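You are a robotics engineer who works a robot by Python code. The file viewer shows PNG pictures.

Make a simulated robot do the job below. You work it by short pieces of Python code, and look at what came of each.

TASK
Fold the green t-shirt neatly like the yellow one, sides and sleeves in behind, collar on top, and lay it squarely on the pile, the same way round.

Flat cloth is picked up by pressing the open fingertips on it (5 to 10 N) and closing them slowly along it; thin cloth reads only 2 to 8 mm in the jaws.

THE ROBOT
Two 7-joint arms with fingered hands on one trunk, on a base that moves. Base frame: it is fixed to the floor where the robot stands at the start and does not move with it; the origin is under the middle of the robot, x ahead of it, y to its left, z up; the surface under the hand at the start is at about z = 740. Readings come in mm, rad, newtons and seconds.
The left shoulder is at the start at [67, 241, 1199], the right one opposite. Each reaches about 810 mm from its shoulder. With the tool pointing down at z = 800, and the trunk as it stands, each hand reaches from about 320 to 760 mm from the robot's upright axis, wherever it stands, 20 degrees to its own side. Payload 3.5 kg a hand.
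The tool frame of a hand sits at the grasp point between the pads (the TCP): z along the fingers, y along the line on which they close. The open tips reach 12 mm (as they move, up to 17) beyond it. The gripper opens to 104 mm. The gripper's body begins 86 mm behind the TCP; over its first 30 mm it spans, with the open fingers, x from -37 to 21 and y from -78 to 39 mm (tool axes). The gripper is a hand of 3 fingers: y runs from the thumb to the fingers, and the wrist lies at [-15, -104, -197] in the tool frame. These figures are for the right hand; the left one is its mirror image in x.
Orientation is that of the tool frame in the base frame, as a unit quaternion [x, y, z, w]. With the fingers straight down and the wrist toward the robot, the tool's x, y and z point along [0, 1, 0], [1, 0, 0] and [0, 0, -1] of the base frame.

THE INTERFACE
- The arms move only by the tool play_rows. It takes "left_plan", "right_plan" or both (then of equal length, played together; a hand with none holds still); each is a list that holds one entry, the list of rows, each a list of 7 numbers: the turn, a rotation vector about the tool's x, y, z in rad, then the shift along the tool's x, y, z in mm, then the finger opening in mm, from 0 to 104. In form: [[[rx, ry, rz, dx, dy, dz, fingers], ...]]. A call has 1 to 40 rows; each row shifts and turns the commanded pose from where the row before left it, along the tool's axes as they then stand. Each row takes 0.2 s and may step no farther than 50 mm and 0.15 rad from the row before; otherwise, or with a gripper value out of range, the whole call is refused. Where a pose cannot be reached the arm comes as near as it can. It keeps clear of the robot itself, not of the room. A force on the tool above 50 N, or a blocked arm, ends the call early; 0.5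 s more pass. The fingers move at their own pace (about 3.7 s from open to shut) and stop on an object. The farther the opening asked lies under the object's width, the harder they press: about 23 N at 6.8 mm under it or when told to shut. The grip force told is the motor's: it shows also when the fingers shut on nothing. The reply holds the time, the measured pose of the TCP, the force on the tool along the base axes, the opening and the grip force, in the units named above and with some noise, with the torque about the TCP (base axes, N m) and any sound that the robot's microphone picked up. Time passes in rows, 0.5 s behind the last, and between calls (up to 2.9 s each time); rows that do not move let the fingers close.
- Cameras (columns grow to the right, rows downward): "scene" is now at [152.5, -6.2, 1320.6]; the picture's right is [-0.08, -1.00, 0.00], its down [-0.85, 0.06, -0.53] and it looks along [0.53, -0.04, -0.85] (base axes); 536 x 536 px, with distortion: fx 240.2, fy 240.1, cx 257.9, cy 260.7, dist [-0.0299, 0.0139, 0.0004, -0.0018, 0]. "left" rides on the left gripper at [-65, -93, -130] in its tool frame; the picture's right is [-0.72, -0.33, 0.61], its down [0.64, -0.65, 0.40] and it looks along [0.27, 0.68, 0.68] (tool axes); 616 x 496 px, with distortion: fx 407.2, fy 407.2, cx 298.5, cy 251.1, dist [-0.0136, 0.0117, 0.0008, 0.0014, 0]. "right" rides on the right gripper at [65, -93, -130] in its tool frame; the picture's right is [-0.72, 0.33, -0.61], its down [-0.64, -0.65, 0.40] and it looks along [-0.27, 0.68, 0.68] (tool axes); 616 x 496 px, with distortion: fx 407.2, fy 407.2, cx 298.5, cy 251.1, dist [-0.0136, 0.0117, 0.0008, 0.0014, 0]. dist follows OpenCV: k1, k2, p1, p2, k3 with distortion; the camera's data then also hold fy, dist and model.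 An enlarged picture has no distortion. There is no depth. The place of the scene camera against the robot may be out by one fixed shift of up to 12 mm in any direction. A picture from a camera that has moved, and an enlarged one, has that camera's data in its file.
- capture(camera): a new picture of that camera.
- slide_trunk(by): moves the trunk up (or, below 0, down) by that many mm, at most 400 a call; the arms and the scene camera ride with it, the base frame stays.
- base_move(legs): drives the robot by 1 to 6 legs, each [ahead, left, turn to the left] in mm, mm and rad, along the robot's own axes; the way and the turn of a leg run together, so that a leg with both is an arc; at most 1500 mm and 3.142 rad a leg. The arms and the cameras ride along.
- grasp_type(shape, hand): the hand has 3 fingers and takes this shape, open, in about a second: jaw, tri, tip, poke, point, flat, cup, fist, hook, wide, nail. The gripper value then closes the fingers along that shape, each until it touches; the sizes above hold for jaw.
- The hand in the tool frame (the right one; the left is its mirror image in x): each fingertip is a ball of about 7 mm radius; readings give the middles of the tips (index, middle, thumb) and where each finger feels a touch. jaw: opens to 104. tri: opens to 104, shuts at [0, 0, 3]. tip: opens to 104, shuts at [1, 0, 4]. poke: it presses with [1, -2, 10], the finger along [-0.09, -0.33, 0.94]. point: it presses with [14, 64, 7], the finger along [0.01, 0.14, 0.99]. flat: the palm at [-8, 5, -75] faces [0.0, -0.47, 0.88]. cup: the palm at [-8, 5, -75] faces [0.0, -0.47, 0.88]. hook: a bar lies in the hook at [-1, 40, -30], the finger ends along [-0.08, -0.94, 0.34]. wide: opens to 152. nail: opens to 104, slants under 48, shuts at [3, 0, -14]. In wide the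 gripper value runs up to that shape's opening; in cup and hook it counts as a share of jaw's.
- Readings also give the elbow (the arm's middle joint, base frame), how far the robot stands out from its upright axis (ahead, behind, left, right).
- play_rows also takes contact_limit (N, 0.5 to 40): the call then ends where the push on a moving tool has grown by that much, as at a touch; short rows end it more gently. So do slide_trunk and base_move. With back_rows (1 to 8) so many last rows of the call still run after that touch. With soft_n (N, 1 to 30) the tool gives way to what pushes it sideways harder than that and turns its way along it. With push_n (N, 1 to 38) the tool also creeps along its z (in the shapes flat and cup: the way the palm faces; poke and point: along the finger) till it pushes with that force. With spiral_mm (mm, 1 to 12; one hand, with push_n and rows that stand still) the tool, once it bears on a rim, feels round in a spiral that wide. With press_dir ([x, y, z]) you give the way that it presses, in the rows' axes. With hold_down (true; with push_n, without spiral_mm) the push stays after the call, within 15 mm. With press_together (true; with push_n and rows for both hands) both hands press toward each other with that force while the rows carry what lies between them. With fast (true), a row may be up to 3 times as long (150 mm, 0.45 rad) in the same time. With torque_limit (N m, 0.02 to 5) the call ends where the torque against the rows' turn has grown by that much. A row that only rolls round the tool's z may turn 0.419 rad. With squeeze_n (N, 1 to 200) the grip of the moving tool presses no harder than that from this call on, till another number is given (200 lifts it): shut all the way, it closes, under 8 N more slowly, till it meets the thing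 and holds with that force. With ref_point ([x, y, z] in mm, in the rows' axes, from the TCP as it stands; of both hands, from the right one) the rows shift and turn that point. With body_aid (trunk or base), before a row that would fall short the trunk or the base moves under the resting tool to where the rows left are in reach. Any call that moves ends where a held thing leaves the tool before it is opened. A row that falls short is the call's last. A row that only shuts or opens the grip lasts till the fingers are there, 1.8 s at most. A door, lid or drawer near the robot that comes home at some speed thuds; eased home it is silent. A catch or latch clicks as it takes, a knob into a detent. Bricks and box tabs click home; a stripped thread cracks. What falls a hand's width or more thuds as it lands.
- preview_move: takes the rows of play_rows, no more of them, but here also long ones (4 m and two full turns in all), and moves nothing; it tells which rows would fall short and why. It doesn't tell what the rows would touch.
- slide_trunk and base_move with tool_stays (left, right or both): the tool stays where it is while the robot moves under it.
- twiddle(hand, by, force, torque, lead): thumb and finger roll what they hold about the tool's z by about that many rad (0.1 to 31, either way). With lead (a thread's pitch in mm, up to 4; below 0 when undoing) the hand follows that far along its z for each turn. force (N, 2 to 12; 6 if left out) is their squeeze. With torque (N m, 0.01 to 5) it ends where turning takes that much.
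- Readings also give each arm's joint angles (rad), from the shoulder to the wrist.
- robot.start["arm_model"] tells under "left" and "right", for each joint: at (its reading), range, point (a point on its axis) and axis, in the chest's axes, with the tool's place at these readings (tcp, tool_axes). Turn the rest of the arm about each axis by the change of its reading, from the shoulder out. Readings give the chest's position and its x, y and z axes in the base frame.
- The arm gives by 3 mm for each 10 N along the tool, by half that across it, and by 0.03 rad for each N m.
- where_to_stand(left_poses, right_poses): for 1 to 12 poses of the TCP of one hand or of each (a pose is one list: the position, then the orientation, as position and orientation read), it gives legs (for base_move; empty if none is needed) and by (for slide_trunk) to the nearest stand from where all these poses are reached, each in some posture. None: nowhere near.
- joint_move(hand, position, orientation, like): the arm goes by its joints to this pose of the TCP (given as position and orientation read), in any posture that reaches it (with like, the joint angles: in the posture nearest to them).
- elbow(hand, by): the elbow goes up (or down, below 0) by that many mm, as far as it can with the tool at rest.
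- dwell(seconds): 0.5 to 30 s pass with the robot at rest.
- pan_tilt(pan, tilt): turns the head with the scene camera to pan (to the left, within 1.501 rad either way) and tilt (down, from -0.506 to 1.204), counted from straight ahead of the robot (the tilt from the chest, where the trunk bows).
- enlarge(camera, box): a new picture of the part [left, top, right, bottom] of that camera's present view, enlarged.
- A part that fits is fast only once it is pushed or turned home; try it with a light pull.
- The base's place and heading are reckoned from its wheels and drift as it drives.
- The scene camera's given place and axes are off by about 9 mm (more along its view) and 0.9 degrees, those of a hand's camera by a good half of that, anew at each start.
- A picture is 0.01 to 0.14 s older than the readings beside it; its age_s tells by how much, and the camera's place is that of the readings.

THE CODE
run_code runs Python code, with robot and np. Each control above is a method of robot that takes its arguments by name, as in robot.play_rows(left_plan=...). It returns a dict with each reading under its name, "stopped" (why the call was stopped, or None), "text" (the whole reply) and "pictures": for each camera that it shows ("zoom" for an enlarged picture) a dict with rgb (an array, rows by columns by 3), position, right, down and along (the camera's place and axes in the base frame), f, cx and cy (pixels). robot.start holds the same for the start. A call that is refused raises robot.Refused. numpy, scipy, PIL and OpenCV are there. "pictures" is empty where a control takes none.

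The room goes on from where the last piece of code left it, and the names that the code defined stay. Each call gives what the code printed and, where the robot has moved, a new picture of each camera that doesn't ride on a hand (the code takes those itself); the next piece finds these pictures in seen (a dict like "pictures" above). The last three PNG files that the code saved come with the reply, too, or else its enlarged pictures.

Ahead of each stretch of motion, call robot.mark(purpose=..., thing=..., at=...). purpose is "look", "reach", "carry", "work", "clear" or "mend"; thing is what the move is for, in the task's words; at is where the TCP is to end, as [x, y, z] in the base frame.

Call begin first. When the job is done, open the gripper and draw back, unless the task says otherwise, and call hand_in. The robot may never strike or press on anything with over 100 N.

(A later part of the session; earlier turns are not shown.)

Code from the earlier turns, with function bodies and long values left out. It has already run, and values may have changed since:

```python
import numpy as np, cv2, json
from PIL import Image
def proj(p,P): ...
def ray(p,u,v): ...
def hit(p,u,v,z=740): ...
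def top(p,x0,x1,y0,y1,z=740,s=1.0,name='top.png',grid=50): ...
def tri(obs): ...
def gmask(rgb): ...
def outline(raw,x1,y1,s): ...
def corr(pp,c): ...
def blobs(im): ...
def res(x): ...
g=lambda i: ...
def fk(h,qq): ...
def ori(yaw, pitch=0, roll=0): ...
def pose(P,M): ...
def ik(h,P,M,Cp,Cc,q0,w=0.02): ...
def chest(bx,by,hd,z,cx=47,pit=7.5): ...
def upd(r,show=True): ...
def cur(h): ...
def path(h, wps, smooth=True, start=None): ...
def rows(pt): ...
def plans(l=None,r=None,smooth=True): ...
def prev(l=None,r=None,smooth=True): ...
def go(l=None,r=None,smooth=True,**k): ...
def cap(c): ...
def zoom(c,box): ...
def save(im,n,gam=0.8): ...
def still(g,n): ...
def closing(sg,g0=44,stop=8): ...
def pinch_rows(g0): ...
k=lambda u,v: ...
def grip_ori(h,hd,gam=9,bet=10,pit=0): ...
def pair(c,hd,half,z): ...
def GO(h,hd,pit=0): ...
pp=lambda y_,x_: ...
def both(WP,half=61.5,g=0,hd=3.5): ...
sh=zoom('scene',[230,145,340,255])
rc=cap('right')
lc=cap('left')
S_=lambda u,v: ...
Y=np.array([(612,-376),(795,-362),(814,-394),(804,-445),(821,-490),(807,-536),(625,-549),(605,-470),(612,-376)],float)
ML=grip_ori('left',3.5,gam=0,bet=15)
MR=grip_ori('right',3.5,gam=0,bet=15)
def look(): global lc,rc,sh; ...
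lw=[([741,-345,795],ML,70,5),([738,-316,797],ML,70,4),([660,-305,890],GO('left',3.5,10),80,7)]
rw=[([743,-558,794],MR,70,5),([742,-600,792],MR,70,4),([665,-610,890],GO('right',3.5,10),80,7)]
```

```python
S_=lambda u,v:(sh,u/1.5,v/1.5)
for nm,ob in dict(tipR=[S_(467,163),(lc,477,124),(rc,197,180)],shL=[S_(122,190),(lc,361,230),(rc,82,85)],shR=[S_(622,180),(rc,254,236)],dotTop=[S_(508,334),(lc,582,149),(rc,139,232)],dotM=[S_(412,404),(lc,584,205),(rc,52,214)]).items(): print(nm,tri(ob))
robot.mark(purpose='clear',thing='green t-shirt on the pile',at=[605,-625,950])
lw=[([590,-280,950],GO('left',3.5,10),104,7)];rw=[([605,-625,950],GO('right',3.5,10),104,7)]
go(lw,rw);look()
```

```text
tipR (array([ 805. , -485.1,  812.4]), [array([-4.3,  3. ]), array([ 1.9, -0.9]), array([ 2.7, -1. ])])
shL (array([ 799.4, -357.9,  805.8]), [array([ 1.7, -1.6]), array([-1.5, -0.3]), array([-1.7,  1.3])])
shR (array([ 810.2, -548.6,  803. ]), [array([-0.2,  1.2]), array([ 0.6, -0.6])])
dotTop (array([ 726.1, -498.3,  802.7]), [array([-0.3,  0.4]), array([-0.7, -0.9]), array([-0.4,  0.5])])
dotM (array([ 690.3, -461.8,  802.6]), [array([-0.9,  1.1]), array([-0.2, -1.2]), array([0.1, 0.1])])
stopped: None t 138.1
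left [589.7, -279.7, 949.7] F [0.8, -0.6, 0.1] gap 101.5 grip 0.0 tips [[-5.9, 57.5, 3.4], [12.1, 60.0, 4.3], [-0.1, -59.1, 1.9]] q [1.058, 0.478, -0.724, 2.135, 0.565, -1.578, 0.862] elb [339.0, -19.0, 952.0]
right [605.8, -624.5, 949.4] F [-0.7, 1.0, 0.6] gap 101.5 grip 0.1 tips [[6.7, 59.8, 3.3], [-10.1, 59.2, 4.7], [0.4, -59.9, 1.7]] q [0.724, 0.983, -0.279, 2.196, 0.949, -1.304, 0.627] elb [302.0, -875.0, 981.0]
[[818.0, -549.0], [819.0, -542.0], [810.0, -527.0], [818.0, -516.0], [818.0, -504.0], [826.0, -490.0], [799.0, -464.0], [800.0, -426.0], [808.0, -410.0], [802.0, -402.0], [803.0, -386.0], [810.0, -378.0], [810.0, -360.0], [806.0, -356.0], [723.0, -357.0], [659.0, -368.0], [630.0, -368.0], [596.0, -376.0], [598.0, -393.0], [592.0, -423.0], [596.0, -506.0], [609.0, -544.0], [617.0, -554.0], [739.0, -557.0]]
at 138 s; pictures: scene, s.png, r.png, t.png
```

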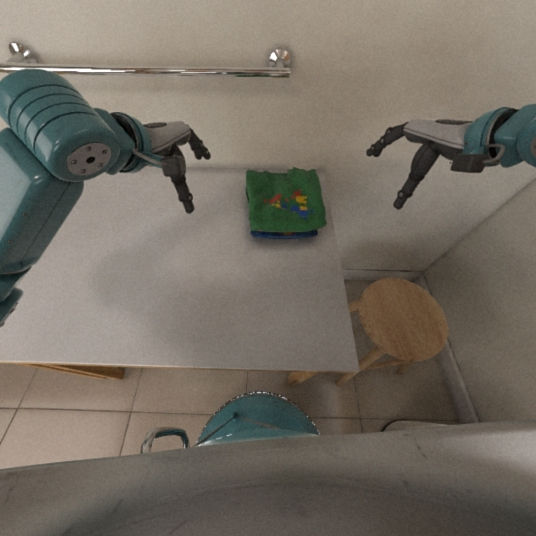

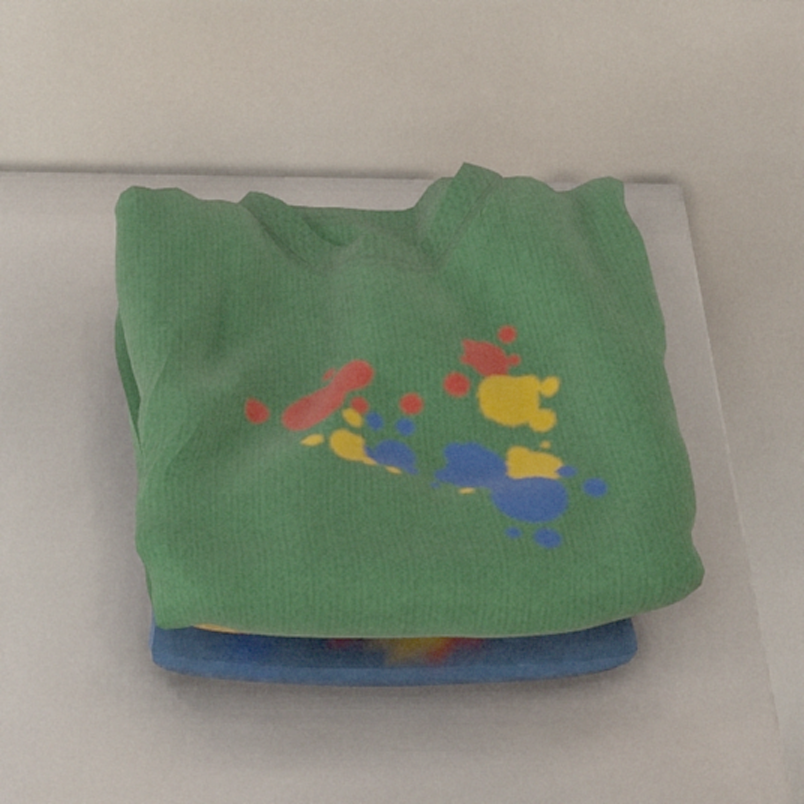

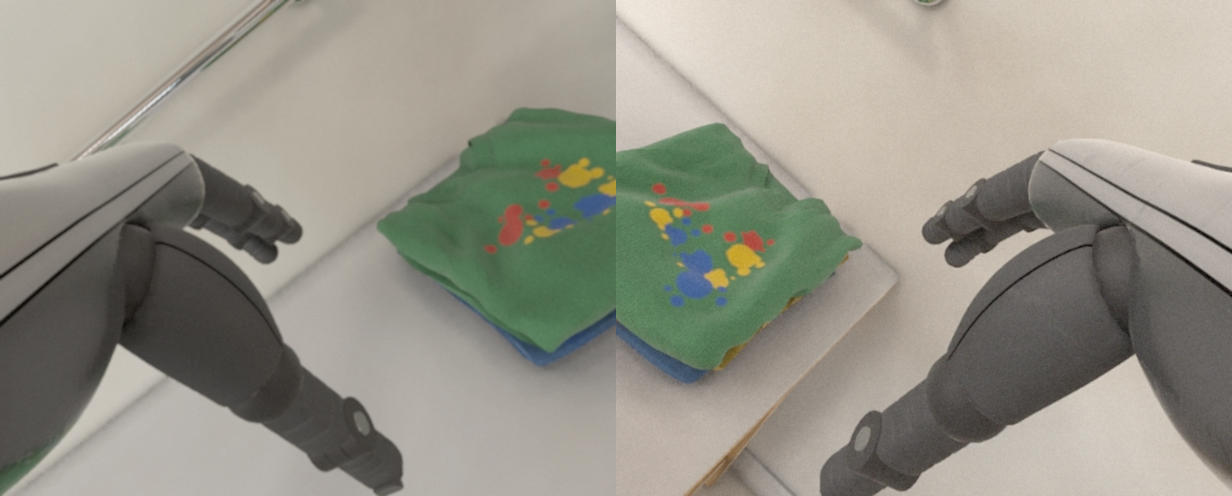

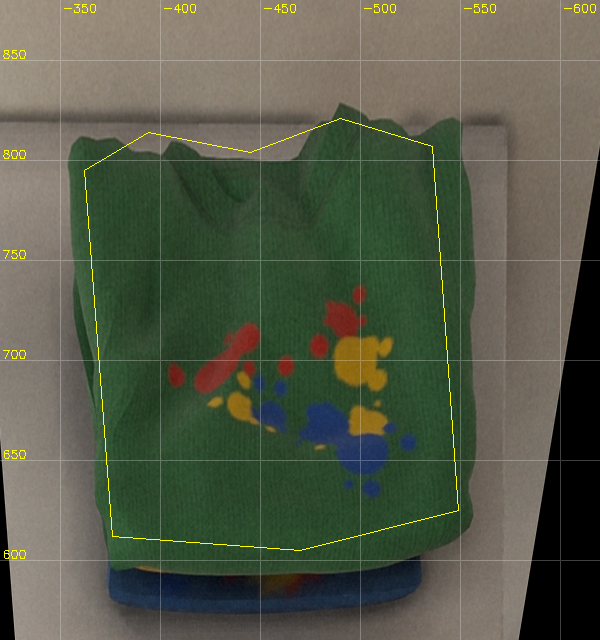

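Request:
hand_in()

```text
Handed in.
```

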